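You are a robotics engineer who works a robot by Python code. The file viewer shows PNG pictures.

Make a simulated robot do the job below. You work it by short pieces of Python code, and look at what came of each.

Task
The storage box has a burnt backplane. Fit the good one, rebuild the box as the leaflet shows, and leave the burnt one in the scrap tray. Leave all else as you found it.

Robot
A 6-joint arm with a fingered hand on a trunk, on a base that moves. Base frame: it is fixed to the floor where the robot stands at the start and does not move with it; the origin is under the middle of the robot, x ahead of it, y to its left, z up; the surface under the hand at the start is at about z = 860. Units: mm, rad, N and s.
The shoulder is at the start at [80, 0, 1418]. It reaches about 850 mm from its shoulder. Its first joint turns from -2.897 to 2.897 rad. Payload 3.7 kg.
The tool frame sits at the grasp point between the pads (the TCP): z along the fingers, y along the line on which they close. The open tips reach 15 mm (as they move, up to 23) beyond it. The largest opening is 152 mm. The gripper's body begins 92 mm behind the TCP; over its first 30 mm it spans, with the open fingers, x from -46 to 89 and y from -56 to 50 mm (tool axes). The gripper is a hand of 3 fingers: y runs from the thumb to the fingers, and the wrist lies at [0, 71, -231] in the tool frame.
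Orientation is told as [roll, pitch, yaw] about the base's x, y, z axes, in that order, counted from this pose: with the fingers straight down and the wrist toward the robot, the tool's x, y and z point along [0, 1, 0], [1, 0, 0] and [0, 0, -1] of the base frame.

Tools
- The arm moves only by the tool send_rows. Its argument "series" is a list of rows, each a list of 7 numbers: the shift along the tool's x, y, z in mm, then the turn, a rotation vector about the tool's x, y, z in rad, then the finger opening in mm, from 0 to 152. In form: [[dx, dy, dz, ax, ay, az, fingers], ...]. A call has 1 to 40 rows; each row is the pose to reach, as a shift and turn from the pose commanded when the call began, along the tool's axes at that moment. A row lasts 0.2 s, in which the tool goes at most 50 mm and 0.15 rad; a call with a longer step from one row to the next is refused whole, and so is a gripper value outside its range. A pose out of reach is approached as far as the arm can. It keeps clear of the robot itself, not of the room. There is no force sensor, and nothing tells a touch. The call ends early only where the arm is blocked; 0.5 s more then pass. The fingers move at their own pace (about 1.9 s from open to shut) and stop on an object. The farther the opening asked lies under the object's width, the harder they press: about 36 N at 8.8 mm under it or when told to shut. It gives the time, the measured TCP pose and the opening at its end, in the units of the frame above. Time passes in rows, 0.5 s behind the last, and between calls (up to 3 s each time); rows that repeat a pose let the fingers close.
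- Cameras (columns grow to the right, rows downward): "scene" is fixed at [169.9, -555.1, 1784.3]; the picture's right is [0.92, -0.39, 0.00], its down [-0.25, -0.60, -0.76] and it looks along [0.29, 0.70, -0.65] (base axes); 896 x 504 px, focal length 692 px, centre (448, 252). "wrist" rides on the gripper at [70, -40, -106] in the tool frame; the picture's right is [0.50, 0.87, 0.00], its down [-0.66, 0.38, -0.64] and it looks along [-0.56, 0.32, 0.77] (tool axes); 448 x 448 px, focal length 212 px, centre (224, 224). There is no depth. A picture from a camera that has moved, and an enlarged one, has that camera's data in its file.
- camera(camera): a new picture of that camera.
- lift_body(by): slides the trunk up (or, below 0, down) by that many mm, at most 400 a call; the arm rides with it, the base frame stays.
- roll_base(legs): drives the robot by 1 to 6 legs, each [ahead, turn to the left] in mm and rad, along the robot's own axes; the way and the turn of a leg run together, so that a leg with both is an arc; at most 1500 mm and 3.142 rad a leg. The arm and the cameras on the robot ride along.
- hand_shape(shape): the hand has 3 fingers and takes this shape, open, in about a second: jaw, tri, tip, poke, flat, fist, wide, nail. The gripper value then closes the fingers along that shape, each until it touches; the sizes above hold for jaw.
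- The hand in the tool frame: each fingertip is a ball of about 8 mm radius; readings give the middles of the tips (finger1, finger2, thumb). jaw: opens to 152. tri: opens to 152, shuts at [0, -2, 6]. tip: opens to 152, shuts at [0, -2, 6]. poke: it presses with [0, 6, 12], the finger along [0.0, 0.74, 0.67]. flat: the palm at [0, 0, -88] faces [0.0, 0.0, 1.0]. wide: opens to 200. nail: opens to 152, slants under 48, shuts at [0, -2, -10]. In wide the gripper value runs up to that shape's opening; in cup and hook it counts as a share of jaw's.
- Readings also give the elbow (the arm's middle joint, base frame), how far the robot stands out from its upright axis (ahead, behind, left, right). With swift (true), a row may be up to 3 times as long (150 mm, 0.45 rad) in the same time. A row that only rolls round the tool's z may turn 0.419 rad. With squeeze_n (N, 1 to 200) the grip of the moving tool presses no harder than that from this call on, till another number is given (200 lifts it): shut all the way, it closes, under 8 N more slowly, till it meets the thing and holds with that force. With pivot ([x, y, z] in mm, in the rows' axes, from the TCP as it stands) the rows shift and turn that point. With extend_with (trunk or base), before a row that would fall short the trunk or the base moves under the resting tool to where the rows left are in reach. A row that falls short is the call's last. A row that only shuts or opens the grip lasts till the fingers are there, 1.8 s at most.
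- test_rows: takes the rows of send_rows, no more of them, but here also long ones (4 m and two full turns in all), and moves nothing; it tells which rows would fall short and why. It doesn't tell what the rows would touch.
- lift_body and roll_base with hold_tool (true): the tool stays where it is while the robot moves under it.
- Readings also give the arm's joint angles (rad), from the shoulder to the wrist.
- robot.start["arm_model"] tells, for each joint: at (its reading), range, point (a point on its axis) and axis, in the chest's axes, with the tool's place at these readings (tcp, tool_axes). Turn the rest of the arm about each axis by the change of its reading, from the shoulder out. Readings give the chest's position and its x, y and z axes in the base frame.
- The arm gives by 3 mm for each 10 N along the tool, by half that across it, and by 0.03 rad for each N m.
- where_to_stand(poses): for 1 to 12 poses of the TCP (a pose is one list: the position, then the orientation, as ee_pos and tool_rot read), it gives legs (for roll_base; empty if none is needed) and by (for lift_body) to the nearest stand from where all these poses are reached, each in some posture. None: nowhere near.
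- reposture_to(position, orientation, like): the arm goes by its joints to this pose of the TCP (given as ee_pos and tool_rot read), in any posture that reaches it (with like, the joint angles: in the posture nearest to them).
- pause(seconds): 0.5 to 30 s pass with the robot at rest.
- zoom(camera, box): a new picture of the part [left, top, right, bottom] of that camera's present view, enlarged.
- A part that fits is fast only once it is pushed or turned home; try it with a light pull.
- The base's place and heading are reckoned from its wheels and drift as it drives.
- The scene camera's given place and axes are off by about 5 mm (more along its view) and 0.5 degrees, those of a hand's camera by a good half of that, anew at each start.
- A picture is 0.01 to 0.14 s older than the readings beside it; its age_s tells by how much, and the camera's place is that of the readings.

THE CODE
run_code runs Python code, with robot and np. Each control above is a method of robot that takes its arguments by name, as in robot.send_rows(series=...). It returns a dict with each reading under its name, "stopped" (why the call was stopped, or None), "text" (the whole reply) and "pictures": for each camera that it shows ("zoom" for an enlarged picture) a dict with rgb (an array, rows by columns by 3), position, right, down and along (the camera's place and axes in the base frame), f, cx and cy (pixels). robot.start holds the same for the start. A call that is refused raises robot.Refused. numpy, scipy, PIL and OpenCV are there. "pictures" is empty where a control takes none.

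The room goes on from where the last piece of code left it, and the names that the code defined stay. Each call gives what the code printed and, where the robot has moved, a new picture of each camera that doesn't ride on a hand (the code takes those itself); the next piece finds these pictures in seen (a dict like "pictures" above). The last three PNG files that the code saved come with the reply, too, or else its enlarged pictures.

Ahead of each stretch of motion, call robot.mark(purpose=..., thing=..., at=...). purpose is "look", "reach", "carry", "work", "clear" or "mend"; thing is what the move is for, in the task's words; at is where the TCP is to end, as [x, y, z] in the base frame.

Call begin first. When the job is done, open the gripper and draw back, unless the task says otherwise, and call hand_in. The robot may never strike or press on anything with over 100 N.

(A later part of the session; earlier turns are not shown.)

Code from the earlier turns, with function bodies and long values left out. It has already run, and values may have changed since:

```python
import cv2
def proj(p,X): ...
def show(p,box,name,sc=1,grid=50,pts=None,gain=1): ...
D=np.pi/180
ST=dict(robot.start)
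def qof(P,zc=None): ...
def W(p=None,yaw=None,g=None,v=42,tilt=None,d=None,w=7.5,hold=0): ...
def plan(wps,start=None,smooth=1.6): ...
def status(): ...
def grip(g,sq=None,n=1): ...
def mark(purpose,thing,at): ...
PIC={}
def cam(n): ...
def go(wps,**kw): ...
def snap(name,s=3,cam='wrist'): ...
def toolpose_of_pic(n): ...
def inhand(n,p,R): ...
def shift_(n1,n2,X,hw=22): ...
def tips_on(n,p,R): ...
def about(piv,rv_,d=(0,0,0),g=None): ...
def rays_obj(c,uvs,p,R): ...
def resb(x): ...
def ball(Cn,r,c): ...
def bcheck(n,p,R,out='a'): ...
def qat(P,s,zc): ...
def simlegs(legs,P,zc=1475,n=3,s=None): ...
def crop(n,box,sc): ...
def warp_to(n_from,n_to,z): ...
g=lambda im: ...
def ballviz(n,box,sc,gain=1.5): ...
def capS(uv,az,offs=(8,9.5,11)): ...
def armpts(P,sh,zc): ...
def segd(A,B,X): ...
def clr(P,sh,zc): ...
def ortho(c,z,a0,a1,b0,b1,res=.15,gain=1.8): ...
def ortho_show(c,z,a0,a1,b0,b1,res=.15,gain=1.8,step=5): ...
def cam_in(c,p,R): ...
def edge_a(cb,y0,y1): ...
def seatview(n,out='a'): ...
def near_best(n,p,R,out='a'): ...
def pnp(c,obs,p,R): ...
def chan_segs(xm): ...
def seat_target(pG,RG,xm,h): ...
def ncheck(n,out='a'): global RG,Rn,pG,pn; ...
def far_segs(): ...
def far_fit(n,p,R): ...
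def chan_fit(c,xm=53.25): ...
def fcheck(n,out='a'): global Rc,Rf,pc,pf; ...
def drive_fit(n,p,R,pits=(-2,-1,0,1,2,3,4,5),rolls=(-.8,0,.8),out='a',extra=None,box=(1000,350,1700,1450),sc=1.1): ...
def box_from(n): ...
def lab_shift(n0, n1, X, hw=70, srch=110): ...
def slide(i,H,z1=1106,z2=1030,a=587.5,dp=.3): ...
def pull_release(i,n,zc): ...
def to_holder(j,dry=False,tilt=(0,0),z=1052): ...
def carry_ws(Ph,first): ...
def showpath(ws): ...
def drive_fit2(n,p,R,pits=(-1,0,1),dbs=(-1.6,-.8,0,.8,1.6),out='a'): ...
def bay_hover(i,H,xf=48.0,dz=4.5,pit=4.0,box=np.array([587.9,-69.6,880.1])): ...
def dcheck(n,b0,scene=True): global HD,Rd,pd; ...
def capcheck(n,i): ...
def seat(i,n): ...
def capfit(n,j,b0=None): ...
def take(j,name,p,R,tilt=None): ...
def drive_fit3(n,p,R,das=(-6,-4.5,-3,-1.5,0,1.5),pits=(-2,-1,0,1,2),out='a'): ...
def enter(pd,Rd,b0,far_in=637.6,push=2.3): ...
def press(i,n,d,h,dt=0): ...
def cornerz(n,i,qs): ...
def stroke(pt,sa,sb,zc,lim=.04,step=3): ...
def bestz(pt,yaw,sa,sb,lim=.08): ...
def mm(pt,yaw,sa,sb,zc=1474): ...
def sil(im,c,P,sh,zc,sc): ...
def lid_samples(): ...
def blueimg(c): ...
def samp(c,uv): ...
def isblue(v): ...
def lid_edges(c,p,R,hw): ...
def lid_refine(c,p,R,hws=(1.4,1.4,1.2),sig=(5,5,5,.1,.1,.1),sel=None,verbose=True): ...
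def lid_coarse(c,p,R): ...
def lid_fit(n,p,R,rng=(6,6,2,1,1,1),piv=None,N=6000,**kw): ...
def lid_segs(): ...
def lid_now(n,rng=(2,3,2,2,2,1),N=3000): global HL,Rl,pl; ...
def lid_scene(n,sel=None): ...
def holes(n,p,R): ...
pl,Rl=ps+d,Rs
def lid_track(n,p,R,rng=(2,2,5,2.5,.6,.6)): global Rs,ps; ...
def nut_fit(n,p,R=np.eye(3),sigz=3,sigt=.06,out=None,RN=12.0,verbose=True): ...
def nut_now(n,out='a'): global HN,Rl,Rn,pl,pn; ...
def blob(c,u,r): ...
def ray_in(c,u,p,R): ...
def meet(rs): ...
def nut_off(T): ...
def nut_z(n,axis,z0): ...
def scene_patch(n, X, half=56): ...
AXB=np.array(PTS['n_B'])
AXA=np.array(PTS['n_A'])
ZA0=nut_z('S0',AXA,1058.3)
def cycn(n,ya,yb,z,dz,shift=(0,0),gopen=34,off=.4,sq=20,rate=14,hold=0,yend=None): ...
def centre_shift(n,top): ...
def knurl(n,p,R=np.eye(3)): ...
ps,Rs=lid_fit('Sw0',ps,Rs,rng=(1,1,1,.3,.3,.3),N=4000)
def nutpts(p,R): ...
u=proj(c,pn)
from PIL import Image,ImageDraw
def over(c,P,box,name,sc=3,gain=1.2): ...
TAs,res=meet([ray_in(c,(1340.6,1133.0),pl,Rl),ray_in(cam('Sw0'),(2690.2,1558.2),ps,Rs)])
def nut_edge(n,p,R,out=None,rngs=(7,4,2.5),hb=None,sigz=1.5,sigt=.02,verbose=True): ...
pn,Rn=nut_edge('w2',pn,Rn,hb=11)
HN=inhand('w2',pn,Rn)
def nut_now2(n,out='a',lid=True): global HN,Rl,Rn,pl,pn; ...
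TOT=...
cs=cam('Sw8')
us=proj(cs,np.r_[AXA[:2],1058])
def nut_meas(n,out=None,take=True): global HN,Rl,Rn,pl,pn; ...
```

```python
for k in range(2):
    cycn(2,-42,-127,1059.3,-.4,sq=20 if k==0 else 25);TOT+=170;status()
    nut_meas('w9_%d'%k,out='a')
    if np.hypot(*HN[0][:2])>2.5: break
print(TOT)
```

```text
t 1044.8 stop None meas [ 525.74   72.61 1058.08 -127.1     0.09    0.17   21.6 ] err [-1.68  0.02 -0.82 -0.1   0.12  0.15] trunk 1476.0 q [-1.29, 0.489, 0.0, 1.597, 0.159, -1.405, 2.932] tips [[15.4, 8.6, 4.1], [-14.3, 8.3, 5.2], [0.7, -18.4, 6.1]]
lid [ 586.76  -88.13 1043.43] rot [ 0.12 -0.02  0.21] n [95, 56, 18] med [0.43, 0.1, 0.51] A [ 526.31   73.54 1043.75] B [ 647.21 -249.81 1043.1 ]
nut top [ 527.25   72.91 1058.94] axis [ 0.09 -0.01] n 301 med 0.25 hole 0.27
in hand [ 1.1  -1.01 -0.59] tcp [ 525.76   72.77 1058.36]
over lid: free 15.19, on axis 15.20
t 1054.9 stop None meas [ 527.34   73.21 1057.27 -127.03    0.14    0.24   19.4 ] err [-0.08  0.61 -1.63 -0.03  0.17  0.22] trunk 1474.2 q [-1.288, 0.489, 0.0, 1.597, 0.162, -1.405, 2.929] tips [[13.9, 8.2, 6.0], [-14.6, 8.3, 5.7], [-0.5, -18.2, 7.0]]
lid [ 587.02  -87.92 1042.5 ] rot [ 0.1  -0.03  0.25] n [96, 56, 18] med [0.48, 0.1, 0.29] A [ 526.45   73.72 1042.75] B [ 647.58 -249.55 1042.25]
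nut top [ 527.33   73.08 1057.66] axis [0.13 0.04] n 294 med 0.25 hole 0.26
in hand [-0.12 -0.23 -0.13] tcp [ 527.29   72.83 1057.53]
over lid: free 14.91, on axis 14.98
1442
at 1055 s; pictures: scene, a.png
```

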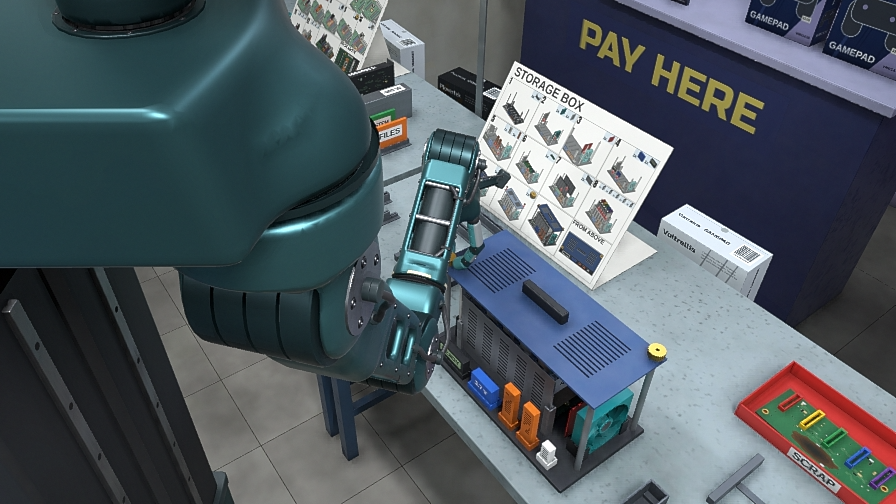

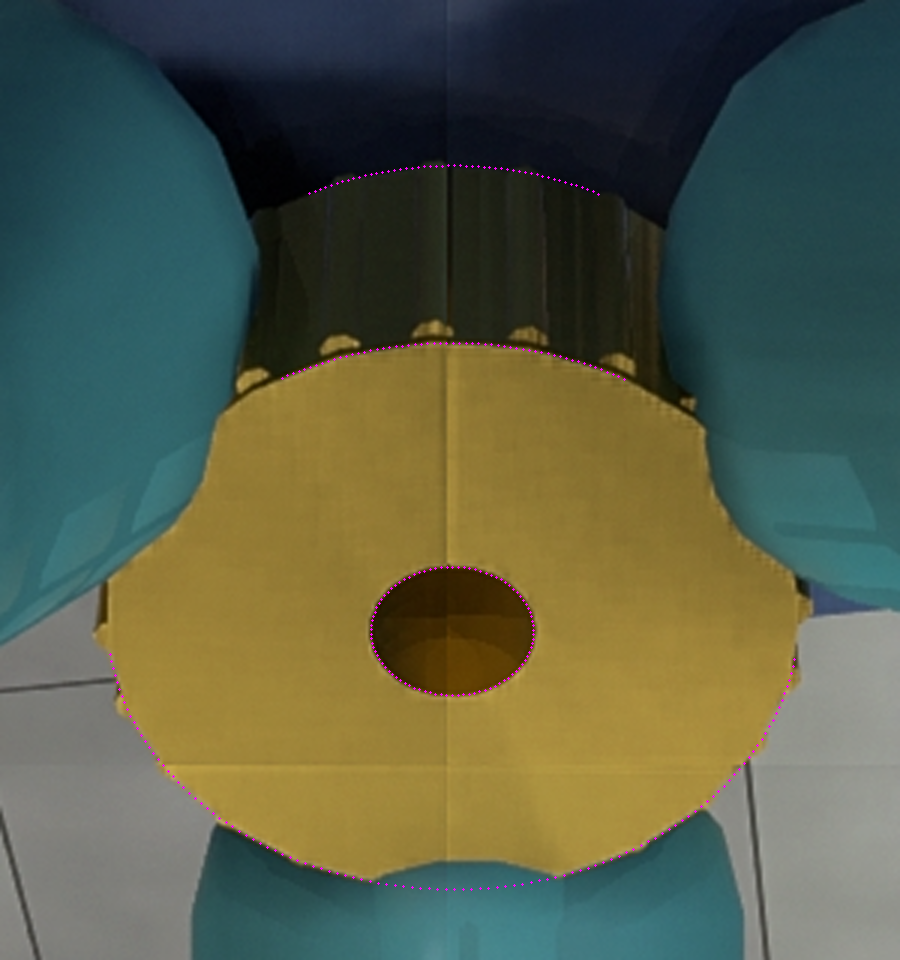

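```python
k0=knurl('w9_1',pn,Rn);print(k0)
cycn(1,-75,-127,1059.3,-.2,sq=25,rate=9,hold=1);TOT+=52;status()
nut_meas('w10',out='a');print(knurl('w10',pn,Rn))
```

```text
(10.916210961426994, 0.7174277777662991)
t 1060.6 stop None meas [ 528.01   73.16 1057.21 -126.8    -0.28    0.14   21.8 ] err [ 0.59  0.57 -1.89  0.2  -0.25  0.13] trunk 1474.1 q [-1.29, 0.494, 0.0, 1.59, 0.157, -1.408, 2.925] tips [[14.0, 7.7, 5.2], [-14.6, 8.3, 5.7], [0.6, -18.3, 5.3]]
lid [ 586.91  -87.89 1042.51] rot [ 0.07 -0.02  0.14] n [97, 54, 19] med [0.46, 0.13, 0.29] A [ 526.66   73.86 1042.69] B [ 647.16 -249.64 1042.32]
nut top [ 527.58   73.23 1057.64] axis [0.13 0.07] n 296 med 0.25 hole 0.24
in hand [-0.28 -0.03 -0.23] tcp [ 527.78   73.04 1057.42]
over lid: free 14.95, on axis 14.96
(1.210436846683738, 0.6568094408063654)
at 1061 s; pictures: scene, a.png
```

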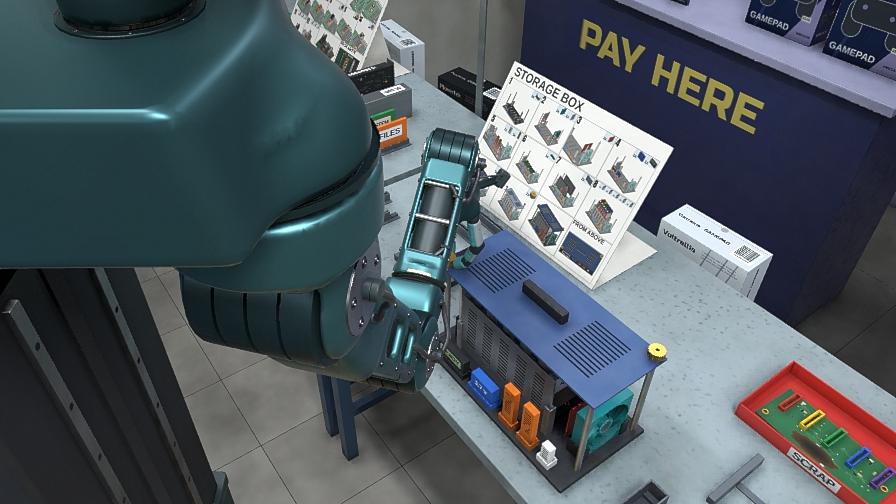

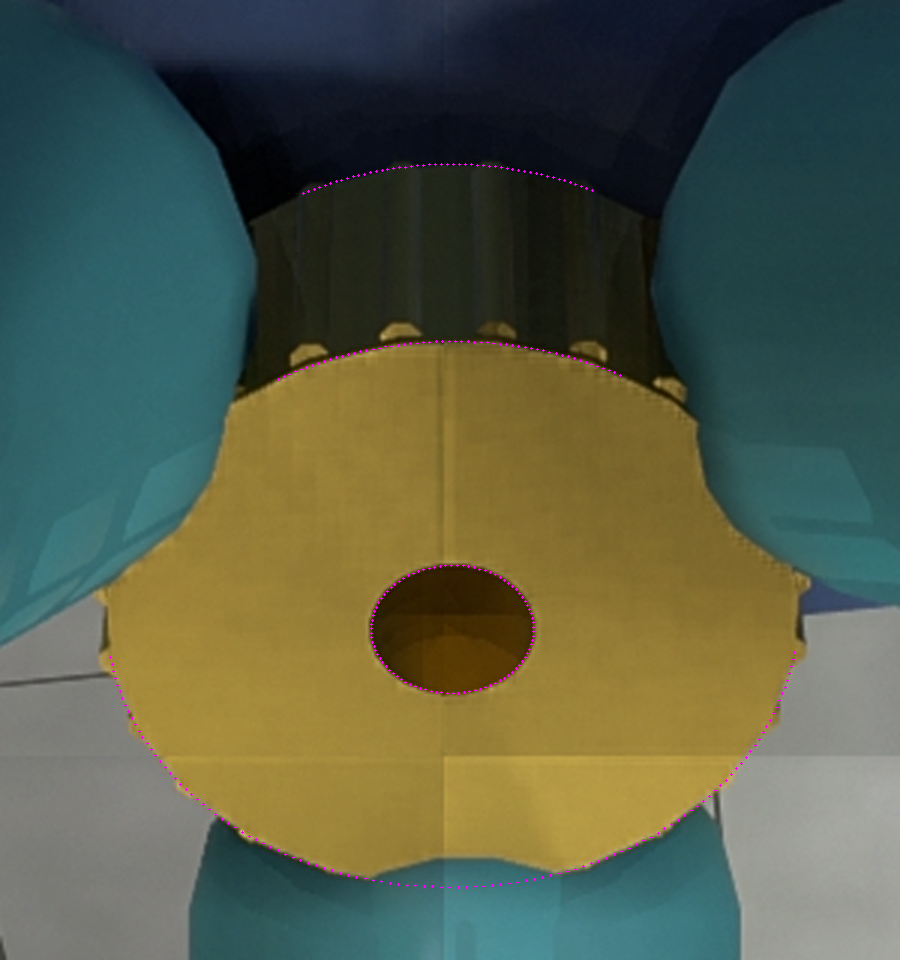

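```python
cycn(1,-88,-127,1059.3,-.2,sq=25,rate=8,hold=1);TOT+=39;status()
nut_meas('w11',out='a');print(knurl('w11',pn,Rn))
```

```text
t 1065.9 stop None meas [ 527.47   72.94 1059.53 -126.8    -0.19   -0.13   21.8 ] err [ 0.04  0.35  0.43  0.2  -0.17 -0.15] trunk 1475.2 q [-1.29, 0.496, 0.0, 1.59, 0.157, -1.407, 2.922] tips [[14.0, 7.7, 5.2], [-16.4, 9.6, 4.9], [-0.7, -16.9, 5.1]]
lid [ 586.13  -87.53 1042.52] rot [ 0.18 -0.07  0.18] n [99, 61, 20] med [0.38, 0.11, 0.64] A [ 525.78   74.18 1042.95] B [ 646.49 -249.25 1042.09]
nut top [ 526.64   73.51 1057.78] axis [ 0.06 -0.05] n 288 med 0.25 hole 0.26
in hand [-1.15  0.26  1.92] tcp [ 527.71   73.03 1059.7 ]
over lid: free 14.83, on axis 14.92
(10.817946418612514, 0.6946119709329341)
at 1066 s; pictures: scene, a.png
```

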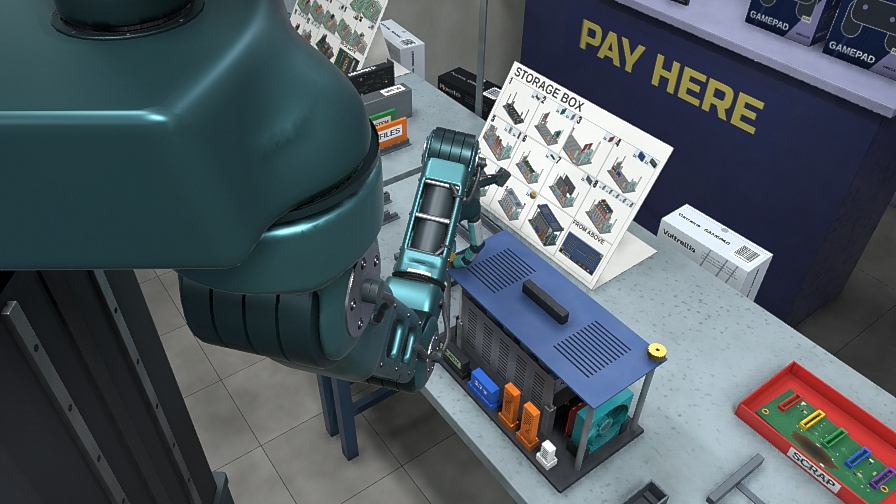

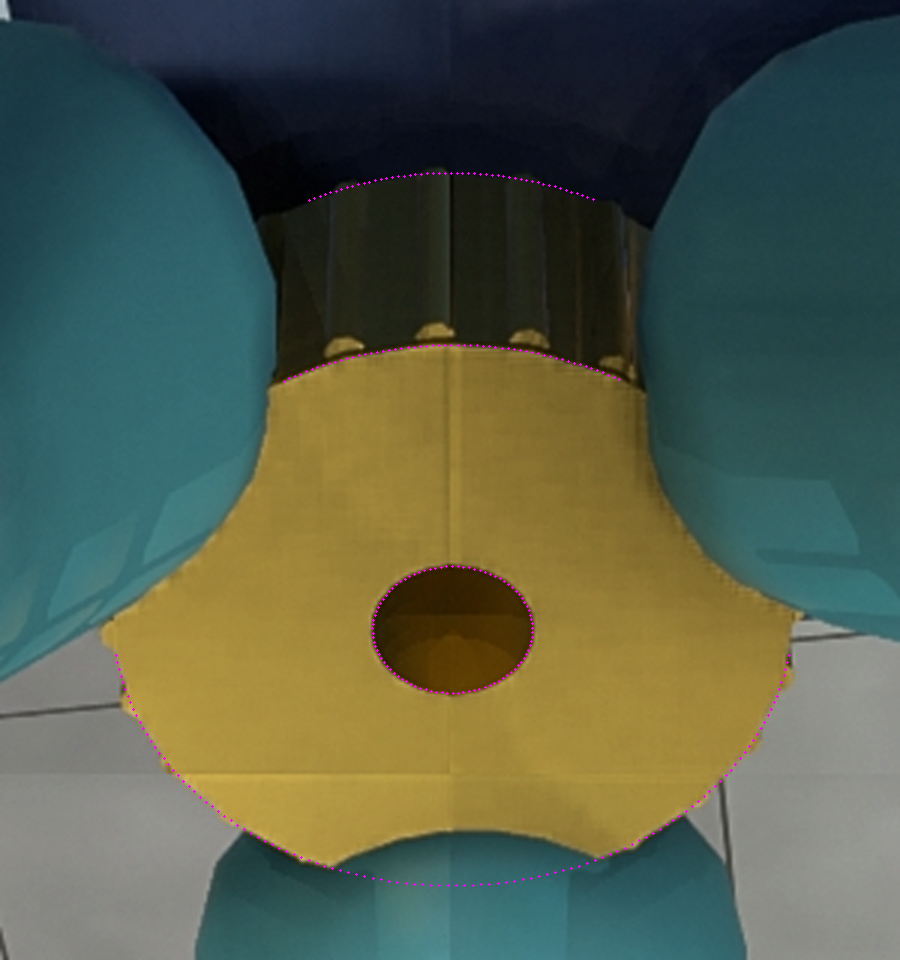

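```python
snap('Sw11',6,'scene');cs=cam('Sw11');c0=cam('S0');us=proj(cs,np.r_[AXA[:2],1058.1]);print(us,proj(c0,np.r_[AXA[:2],1058.1]),c0['rgb'].shape)
box=[int(us[0]-20),int(us[1]-50),int(us[0]+65),int(us[1]+75)]
ims=[cv2.resize(c_['rgb'][box[1]:box[3],box[0]:box[2]],None,fx=6,fy=6,interpolation=cv2.INTER_CUBIC) for c_ in (c0,cam('Sw8'),cs)]
Image.fromarray(np.clip(np.hstack(ims)*1.3,0,255).astype(np.uint8)).save('a.png')
```

```text
[2690.64 1539.  ] [1793.66 1025.84] (2016, 3584, 3)
at 1066 s; pictures: a.png
```

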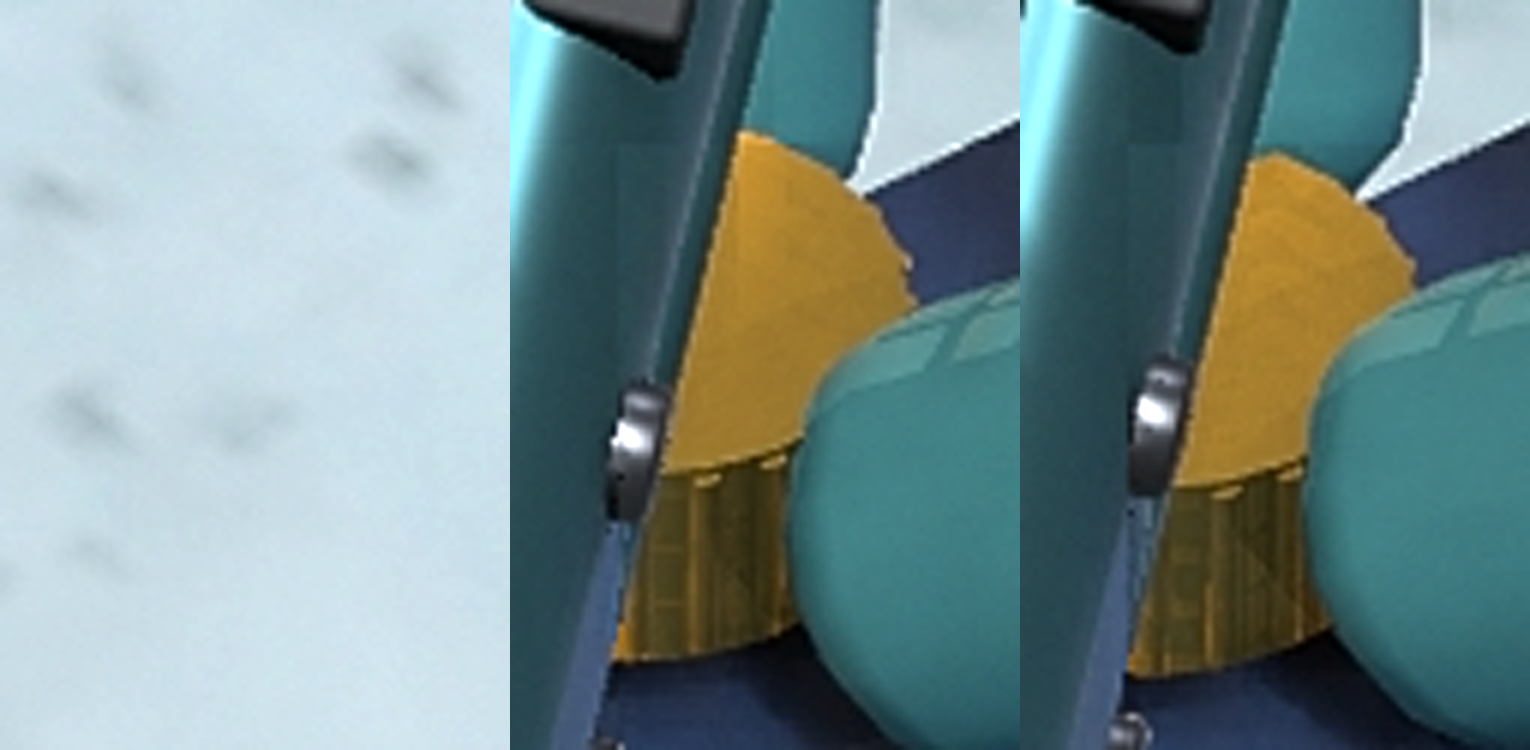

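```python
def rim_z(n,axis,a1=-2,a2=24,z0=1058.1):
    c=cam(n);cd=c['position'][:2]-axis[:2];a0=np.arctan2(cd[1],cd[0]);t=a0+np.arange(a1,a2,.5)*D
    zs=np.arange(-1.6,2.6,.04);out=[]
    for a in t:
        P=np.c_[axis[0]+11.9*np.cos(a)+0*zs,axis[1]+11.9*np.sin(a)+0*zs,z0+zs];v=samp(c,proj(c,P))[:,0].astype(float)
        hi=v[-12:].mean();k=len(v)-1
        lo=np.percentile(v[:50],5);thr=(hi+lo)/2
        while k>0 and v[k]>thr:k-=1
        if k>0: out.append(z0+zs[k]+.04*(thr-v[k])/(v[k+1]-v[k]))
    return round(float(np.median(out)),3),round(float(np.std(out)),3),len(out)
for n_ in ('S0','Sw8','Sw11'): print(n_,'A',rim_z(n_,AXA,4,24),'B',rim_z(n_,AXB,4,24),nut_z(n_,AXB,1058.1)[0])
```

```text
S0 A (1058.001, 0.083, 40) B (1057.995, 0.172, 40) 1058.2163094256262
Sw8 A (1058.825, 0.352, 40) B (1057.947, 0.081, 40) 1058.0776082039852
Traceback (most recent call last):
  File "code328", line 11, in <module>
    for n_ in ('S0','Sw8','Sw11'): print(n_,'A',rim_z(n_,AXA,4,24),'B',rim_z(n_,AXB,4,24),nut_z(n_,AXB,1058.1)[0])
                                                ~~~~~^^^^^^^^^^^^^
  File "code328", line 9, in rim_z
    if k>0: out.append(z0+zs[k]+.04*(thr-v[k])/(v[k+1]-v[k]))
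                                                ~^^^^^
IndexError: index 105 is out of bounds for axis 0 with size 105
at 1066 s; pictures: none, as the robot has not moved
```

```python
def rim_z(n,axis,a1=-2,a2=24,z0=1058.1):
    c=cam(n);cd=c['position'][:2]-axis[:2];a0=np.arctan2(cd[1],cd[0]);t=a0+np.arange(a1,a2,.5)*D
    zs=np.arange(-1.6,2.6,.04);out=[]
    for a in t:
        P=np.c_[axis[0]+11.9*np.cos(a)+0*zs,axis[1]+11.9*np.sin(a)+0*zs,z0+zs];v=samp(c,proj(c,P))[:,0].astype(float)
        hi=v[-12:].mean();k=len(v)-1;lo=v.min();thr=hi*.75
        if hi<100 or v[-1]<=thr: continue
        while k>0 and v[k]>thr:k-=1
        if k>0: out.append(z0+zs[k]+.04*(thr-v[k])/(v[k+1]-v[k]))
    return round(float(np.median(out)),3),np.round(np.percentile(out,[20,80]),2),len(out)
for n_ in ('S0','Sw8','Sw11'): print(n_,'A',rim_z(n_,AXA,10,30),'B',rim_z(n_,AXB,10,30),nut_z(n_,AXB,1058.1)[0])
print([k for k in PIC if k.startswith('S')][-30:])
```

```text
S0 A (1057.796, array([1057.46, 1057.93]), 38) B (1058.164, array([1058.06, 1058.21]), 40) 1058.2163094256262
Sw8 A (1058.873, array([1058.82, 1058.93]), 40) B (1058.004, array([1057.94, 1058.13]), 40) 1058.0776082039852
Sw11 A (1058.049, array([1057.99, 1058.14]), 40) B (1057.964, array([1057.89, 1058.07]), 40) 1058.0388046496446
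['Se2fp', 'Se1a', 'Se1c', 'Se1d', 'Se1e', 'Se1f', 'Se1fp', 'Sall', 'Sk2', 'Sk5', 'Sk6', 'Sk7', 'Sk8', 'Sk9', 'Sk10', 'Sk11', 'Sk12', 'Su2', 'Su5', 'Su6', 'Su8', 'Su9', 'Su10', 'Su11', 'Su12', 'Sv0', 'Sv1', 'Sw0', 'Sw8', 'Sw11']
at 1066 s; pictures: none, as the robot has not moved
```

```python
def rimavg(tag,N=3):
    r=[]
    for i in range(N):
        snap('Stmp',6,'scene');r.append((rim_z('Stmp',AXA,10,30)[0],rim_z('Stmp',AXB,10,30)[0]))
    PIC[tag]=PIC['Stmp'];print(tag,np.round(r,3).tolist(),np.mean(r,0).round(3))
rimavg('Sw11b')
cycn(1,-73,-127,1059.0,-.2,sq=25,rate=9,hold=1);TOT+=54;status()
nut_meas('w12',out='a');print(knurl('w12',pn,Rn))
rimavg('Sw12')
ims=[cv2.resize(cam(n_)['rgb'][box[1]:box[3],box[0]:box[2]],None,fx=6,fy=6,interpolation=cv2.INTER_CUBIC) for n_ in ('Sw11b','Sw12')]
Image.fromarray(np.clip(np.hstack(ims)*1.3,0,255).astype(np.uint8)).save('b.png')
```

```text
Sw11b [[1058.048, 1057.967], [1058.052, 1057.965], [1058.057, 1057.966]] [1058.05 1057.97]
t 1070.9 stop None meas [ 526.82   72.39 1057.58 -126.69    0.16    0.29   19.1 ] err [-0.6  -0.21 -1.22  0.31  0.19  0.28] trunk 1475.1 q [-1.286, 0.492, 0.0, 1.588, 0.168, -1.403, 2.922] tips [[14.3, 8.5, 6.2], [-15.5, 8.6, 6.0], [-0.5, -18.0, 5.9]]
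lid [ 585.83  -87.99 1042.41] rot [ 0.22  0.09 -0.02] n [97, 56, 18] med [0.37, 0.13, 0.29] A [ 526.04   73.94 1043.12] B [ 645.61 -249.91 1041.71]
nut top [ 526.9    73.27 1057.89] axis [ 0.28 -0.01] n 301 med 0.25 hole 0.27
in hand [-0.49 -0.4  -0.17] tcp [ 527.05   72.65 1057.72]
over lid: free 14.77, on axis 14.90
(4.872307567297423, 0.701164595062054)
Sw12 [[1057.99, 1057.967], [1057.986, 1057.965], [1057.987, 1057.965]] [1057.99 1057.97]
at 1071 s; pictures: scene, a.png, b.png
```

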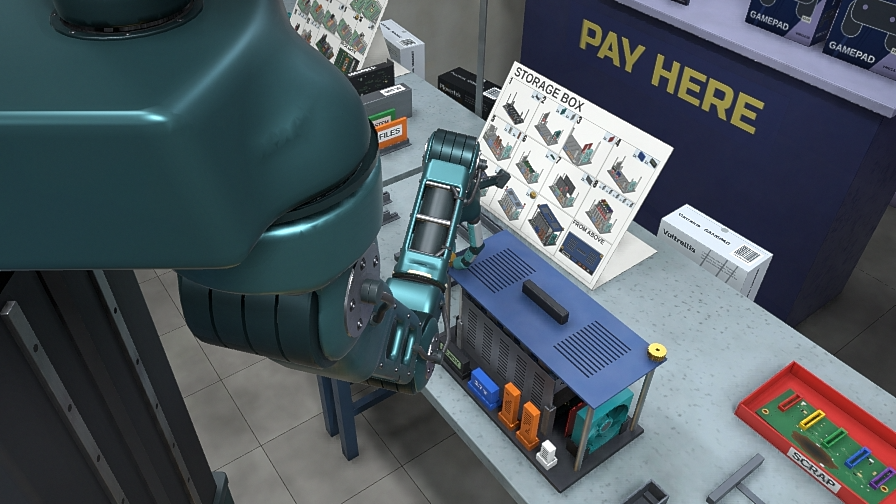

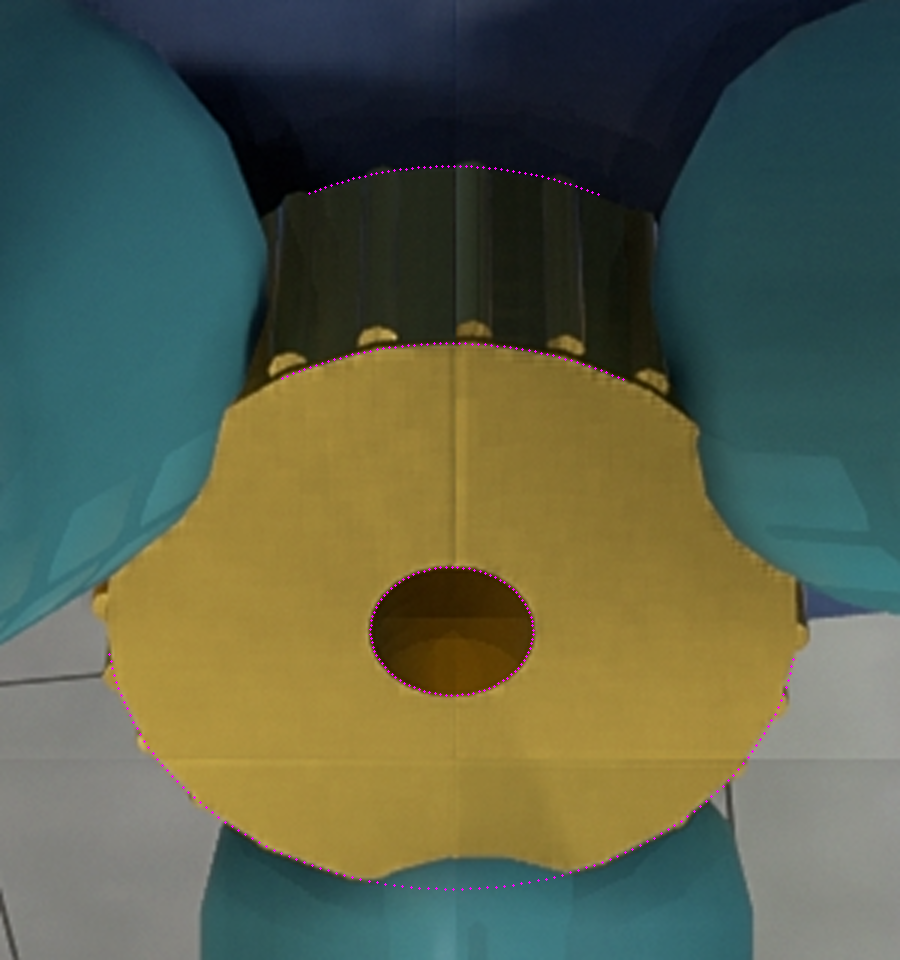

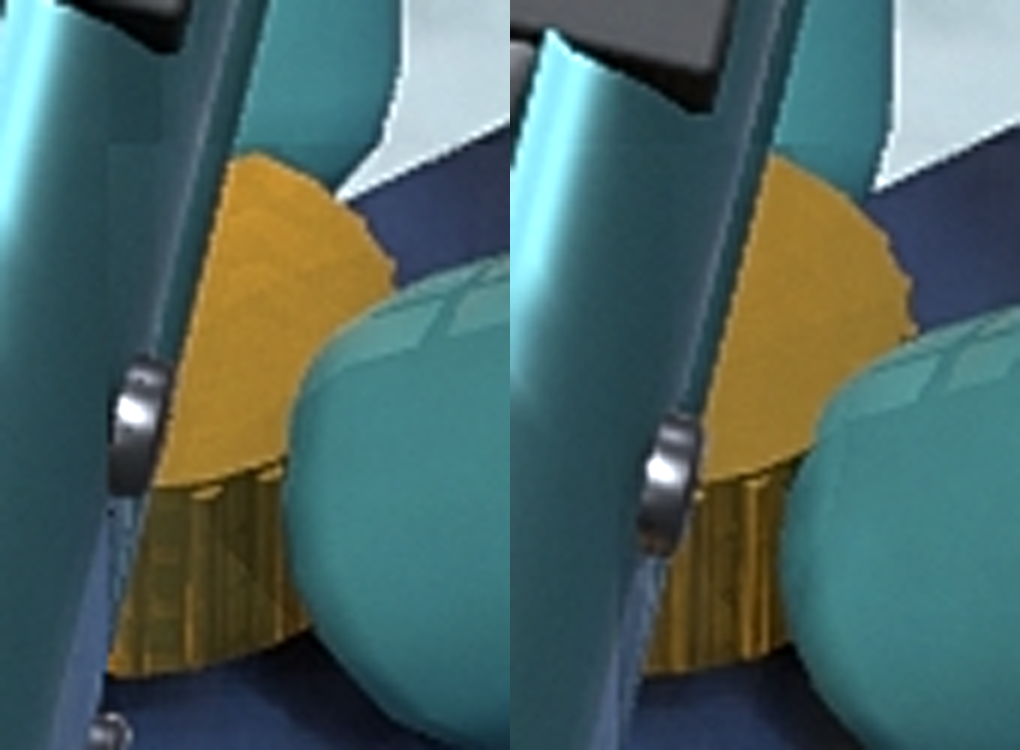

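```python
cycn(1,-75,-127,1059.0,-.2,sq=27,rate=9,hold=1);TOT+=52;status()
nut_meas('w13',out='a');print(knurl('w13',pn,Rn))
rimavg('Sw13',2)
ims=[cv2.resize(cam(n_)['rgb'][box[1]:box[3],box[0]:box[2]],None,fx=6,fy=6,interpolation=cv2.INTER_CUBIC) for n_ in ('Sw12','Sw13')]
Image.fromarray(np.clip(np.hstack(ims)*1.3,0,255).astype(np.uint8)).save('b.png')
```

```text
t 1075.5 stop None meas [ 526.39   70.11 1058.84 -126.39    0.01    0.17   21.7 ] err [-1.03 -2.48  0.04  0.61  0.04  0.16] trunk 1475.7 q [-1.285, 0.487, 0.0, 1.6, 0.168, -1.41, 2.916] tips [[11.7, 7.6, 4.6], [-14.3, 8.7, 4.6], [1.0, -20.2, 5.4]]
lid [ 586.43  -87.99 1043.27] rot [0.12 0.05 0.17] n [97, 57, 12] med [0.4, 0.1, 0.38] A [ 526.11   73.74 1043.65] B [ 646.75 -249.71 1042.89]
nut top [ 526.98   73.09 1058.44] axis [0.18 0.12] n 296 med 0.25 hole 0.22
in hand [-1.29 -2.78  0.1 ] tcp [ 526.38   70.09 1058.54]
over lid: free 14.79, on axis 14.90
(2.0651248564927793, 0.7027899391683732)
Sw13 [[1057.916, 1057.967], [1057.914, 1057.968]] [1057.91 1057.97]
at 1076 s; pictures: scene, a.png, b.png
```

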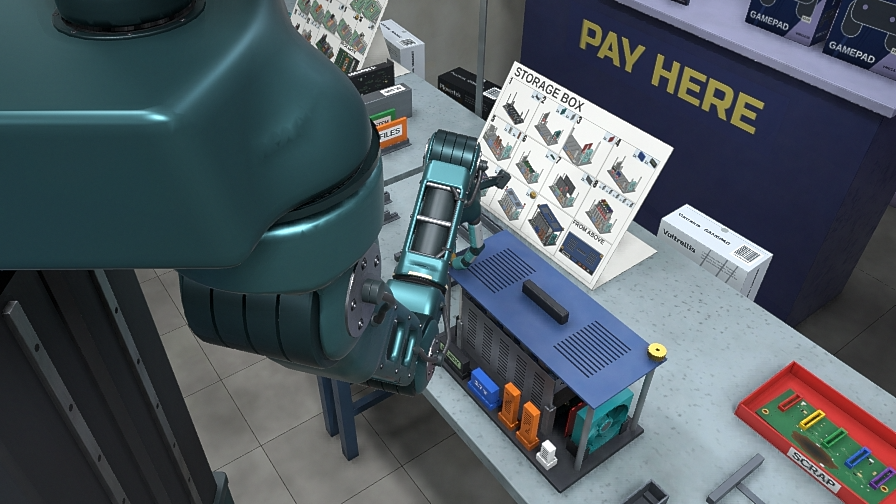

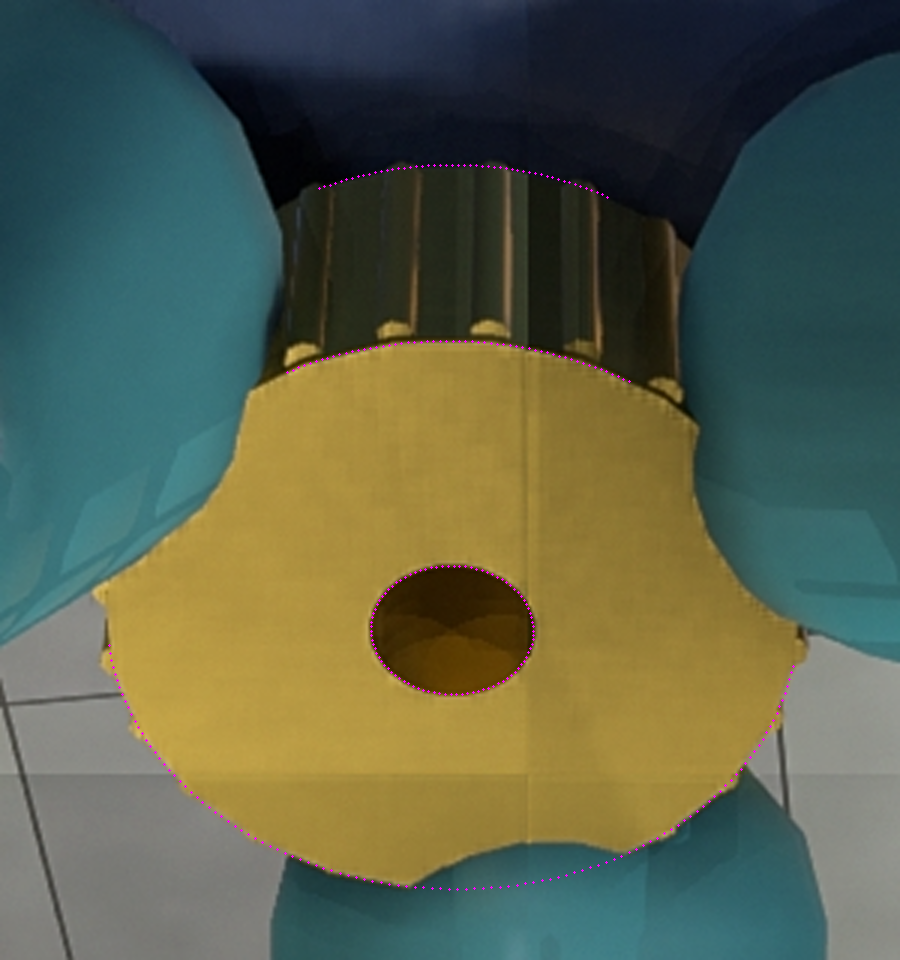

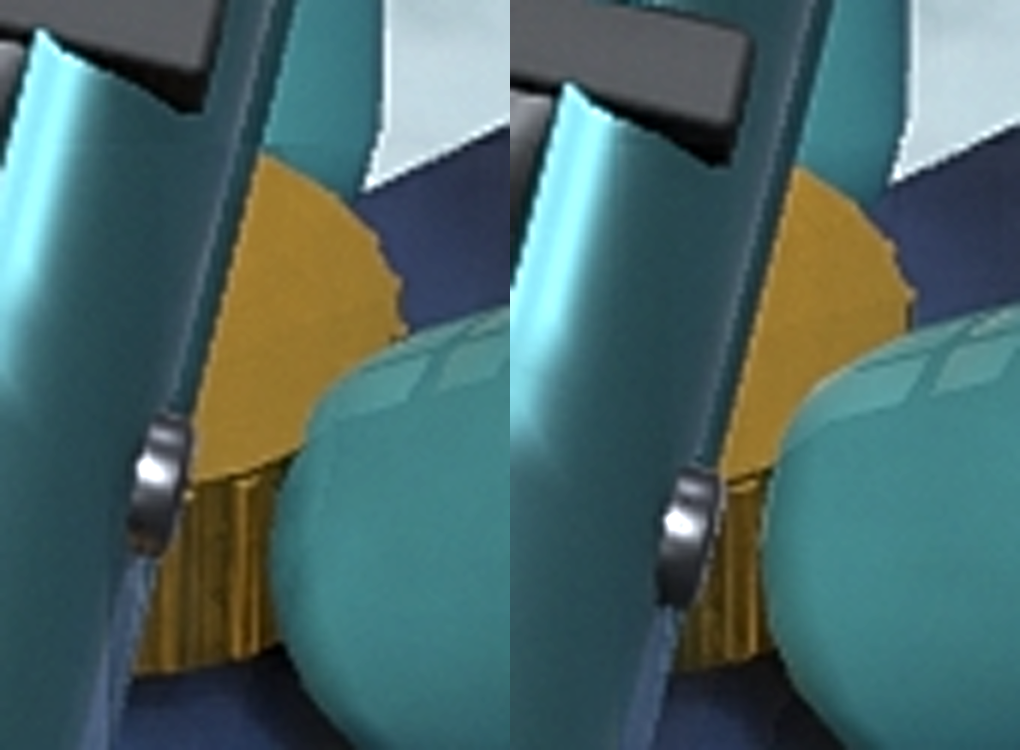

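```python
for P in ([527.4,72.6,1100,-126],[480,130,1125,-122],[430,180,1140,-120],[420,160,1130,-120]): q,m=qof(np.r_[P,0,0,0]);print(P,np.round(q,2),round(m,2))
mark('clear','second thumb nut',[430,180,1135])
grip(38)
ws=[W([527.4,72.6,1100],-125,38,v=25),W([430,180,1135],-120,120,v=36)]
go(ws,sq=200)
snap('Sfin',6,'scene')
print('A',nut_z('Sfin',AXA,1058.1),ZA0,rim_z('Sfin',AXA,10,30),'B',nut_z('Sfin',AXB,1058.1))
ps,Rs=lid_fit('Sfin',ps,Rs,rng=(1,1,1,.3,.3,.3),N=4000)
cs=cam('Sfin');u=proj(cs,[588,-89,980]);show(cs,[u[0]-900,u[1]-850,u[0]+900,u[1]+900],'a',sc=.62,grid=300,gain=1.2)
c0=cam('S0');u=proj(c0,[588,-89,980]);show(c0,[u[0]-600,u[1]-567,u[0]+600,u[1]+600],'b',sc=.93,grid=200,gain=1.2)
```

```text
[527.4, 72.6, 1100, -126] [-1.29  0.55  0.    1.66  0.17 -1.53  2.93] 0.07
[480, 130, 1125, -122] [-1.44  0.6   0.    1.67  0.11 -1.58  3.01] -0.01
[430, 180, 1140, -120] [-1.59  0.65  0.    1.64  0.04 -1.59  3.1 ] -0.09
[420, 160, 1130, -120] [-1.59  0.58  0.    1.74  0.04 -1.62  3.09] -0.09
t 1076.7 stop None meas [ 525.92   72.1  1059.06 -126.86    0.01    0.01   39.7 ] err [-1.5  -0.49  0.26  0.14  0.04 -0.  ] trunk 1475.0 q [-1.288, 0.489, 0.0, 1.6, 0.161, -1.408, 2.925] tips [[24.0, 14.0, 6.3], [-24.4, 14.0, 6.3], [0.4, -28.1, 5.9]]
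rows 9 min margin -0.09 at row 8 [ 430.  180. 1135. -120.] q [-1.59, 0.64, 0.0, 1.64, 0.04, -1.58, 3.09] max dq 0.06
NOT SENT would fall short: row 6, 7, 8, 9 (row 6: joint 6 at its end (1 is at the shoulder); short by 10.0 mm and 0.0 rad; no clear posture reaches the last pose from here; it does with the base 100.0 mm ahead and 0.0 to the left; it does with the tool turned by [-0.14, -0.506, 0.0] rad about the base axes; with extend_with the robot looks for a place from which the rows are in reach)
fingertips at the last pose, as now bent (base frame): [[389.0, 258.0, 1129.0], [343.0, 271.0, 1129.0], [377.0, 305.0, 1129.0]]
Traceback (most recent call last):
  File "code332", line 5, in <module>
    go(ws,sq=200)
    ~~^^^^^^^^^^^
  File "code27", line 6, in go
    kw.setdefault('resync',False);return _go(wps,**kw)
                                         ~~~^^^^^^^^^^
  File "code18", line 67, in go
    if j>1.2 or m<-0.02: print('NOT SENT',tr['text']);raise RuntimeError('reach')
                                                      ^^^^^^^^^^^^^^^^^^^^^^^^^^^
RuntimeError: reach
at 1077 s; pictures: scene
```

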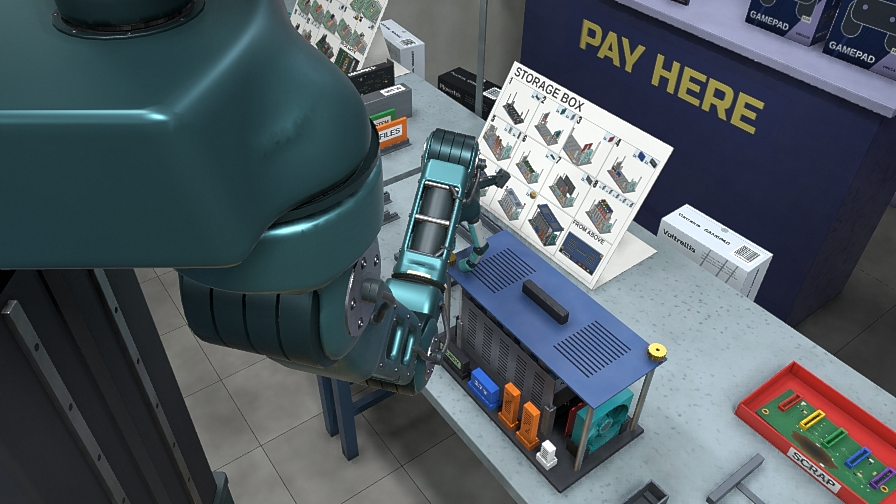

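```python
ws=[W([527.4,72.6,1100],-120,38,v=25),W([430,180,1135],-95,120,v=36)]
Ps=plan(ws);ms=[qof(P)[1] for P in Ps];print(np.round(ms,2));assert min(ms)>.03
go(ws,sq=200)
snap('Sfin',6,'scene')
print('A',nut_z('Sfin',AXA,1058.1),ZA0,rim_z('Sfin',AXA,10,30),'B',nut_z('Sfin',AXB,1058.1))
ps,Rs=lid_fit('Sfin',ps,Rs,rng=(1,1,1,.3,.3,.3),N=4000)
cs=cam('Sfin');u=proj(cs,[588,-89,980]);show(cs,[u[0]-900,u[1]-850,u[0]+900,u[1]+900],'a',sc=.62,grid=300,gain=1.2)
c0=cam('S0');u=proj(c0,[588,-89,980]);show(c0,[u[0]-600,u[1]-567,u[0]+600,u[1]+600],'b',sc=.93,grid=200,gain=1.2)
```

```text
[0.1  0.14 0.18 0.2  0.22 0.24 0.26 0.28 0.29]
rows 9 min margin 0.10 at row 0 [ 527.42   72.59 1066.2  -125.74] q [-1.28, 0.5, 0.0, 1.6, 0.17, -1.43, 2.91] max dq 0.07
t 1079.0 stop None meas [ 428.97  182.37 1134.22  -94.78   -0.01   -0.16  108.5 ] err [-1.03  2.37 -0.78  0.22  0.02 -0.18] trunk 1475.0 q [-1.536, 0.663, 0.0, 1.588, 0.347, -1.628, 2.714] tips [[55.3, 31.9, 7.2], [-56.2, 31.6, 5.8], [0.5, -65.1, 6.8]]
A (np.float64(1058.0815246713896), np.float64(0.25225976794117655)) (np.float64(1058.1171404334987), np.float64(0.22835766506856336)) (1057.939, array([1057.83, 1058.03]), 40) B (np.float64(1058.0889229555523), np.float64(0.11281204815916555))
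lid [ 587.58  -88.44 1043.66] rot [-0.08  0.06 -0.24] n [240, 144, 127] med [0.15, 0.22, 0.48] A [ 528.4    73.71 1043.49] B [ 646.76 -250.59 1043.83]
at 1079 s; pictures: scene, a.png, b.png
```

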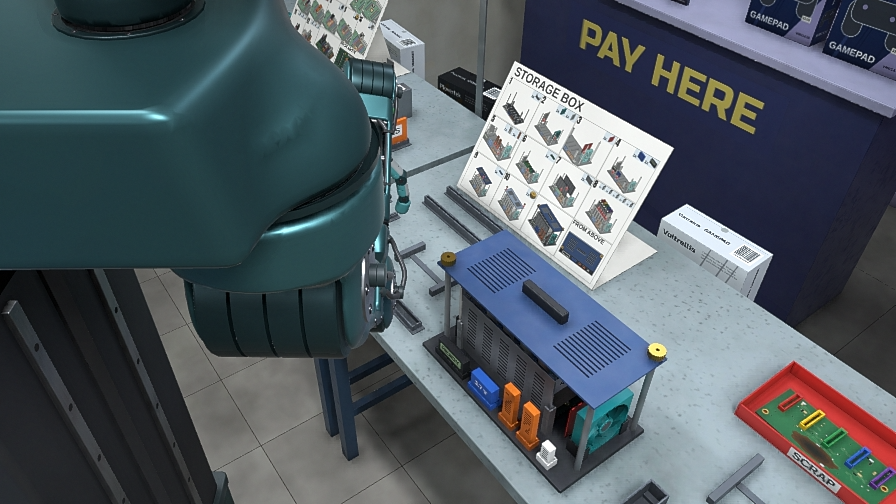

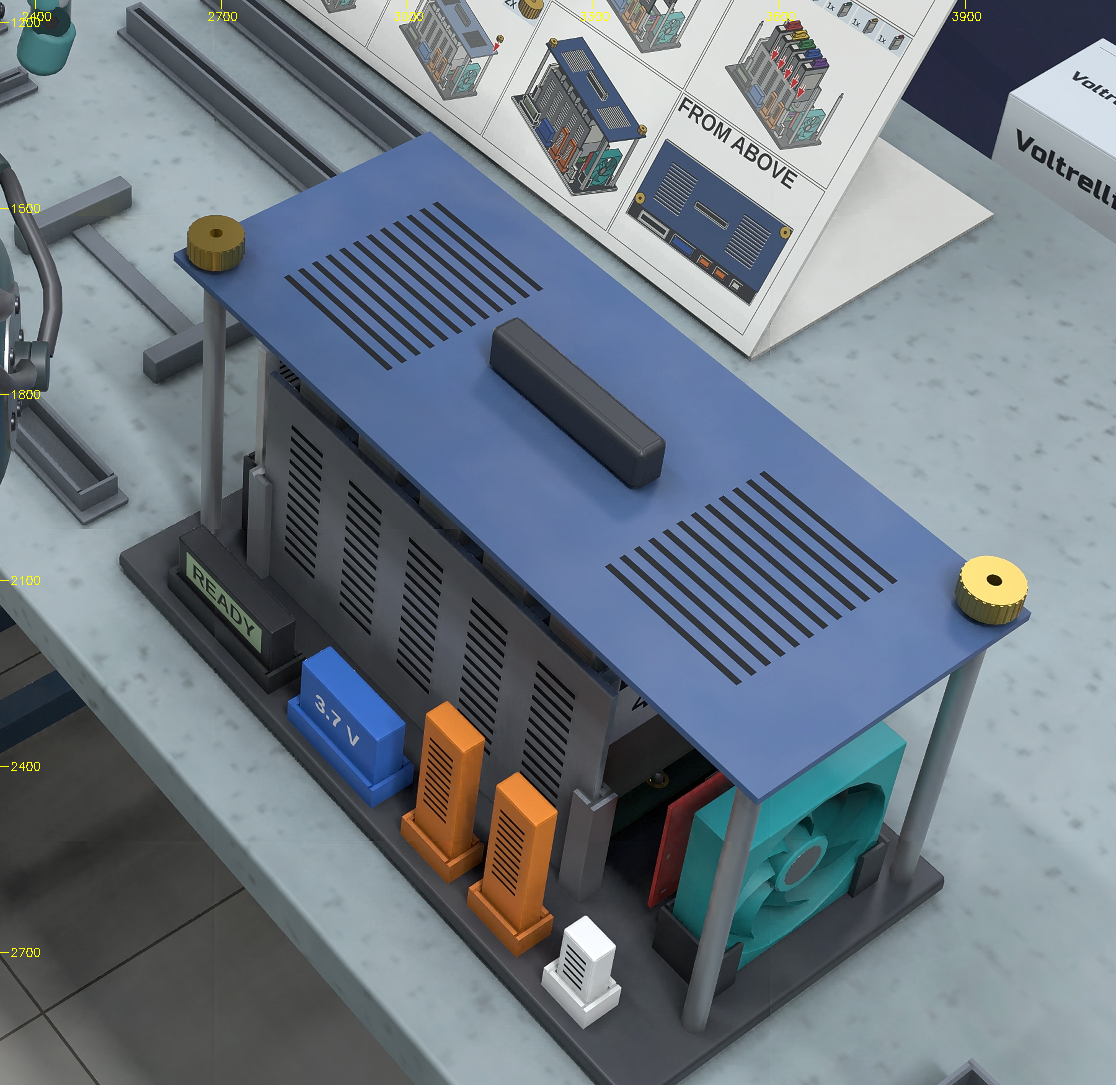

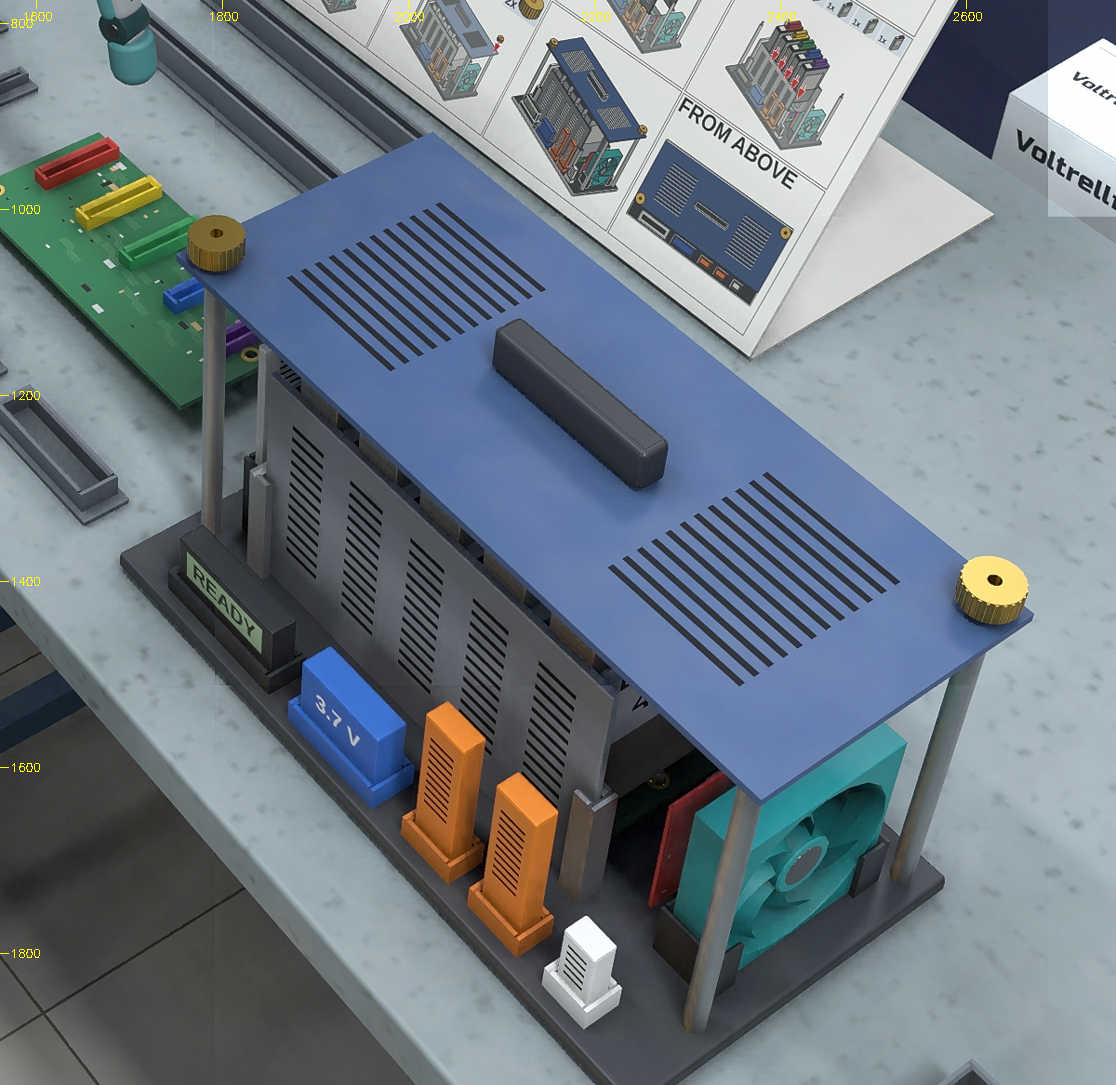

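```python
cs=cam('Sfin');c0=cam('S0')
A_=cv2.resize(cs['rgb'],(1344,756),interpolation=cv2.INTER_AREA);B_=cv2.resize(c0['rgb'],(1344,756),interpolation=cv2.INTER_AREA)
Image.fromarray(np.vstack([A_[:,400:],B_[:,400:]])).save('a.png')
t=cs['rgb'][2100:3024,4300:5376];l=cs['rgb'][340:1760,2700:4100]
Image.fromarray(np.hstack([cv2.resize(t,(815,700)),cv2.resize(l,(690,700),interpolation=cv2.INTER_AREA)])).save('b.png')
snap('wfin',3);Image.fromarray(cv2.resize(cam('wfin')['rgb'],(1000,1000),interpolation=cv2.INTER_AREA)).save('c.png')
print(ST['finger_gap'],ST['fingertips'])
```

```text
108.5 [[55.3, 31.9, 7.2], [-56.2, 31.6, 5.8], [0.5, -65.1, 6.8]]
at 1079 s; pictures: a.png, b.png, c.png
```

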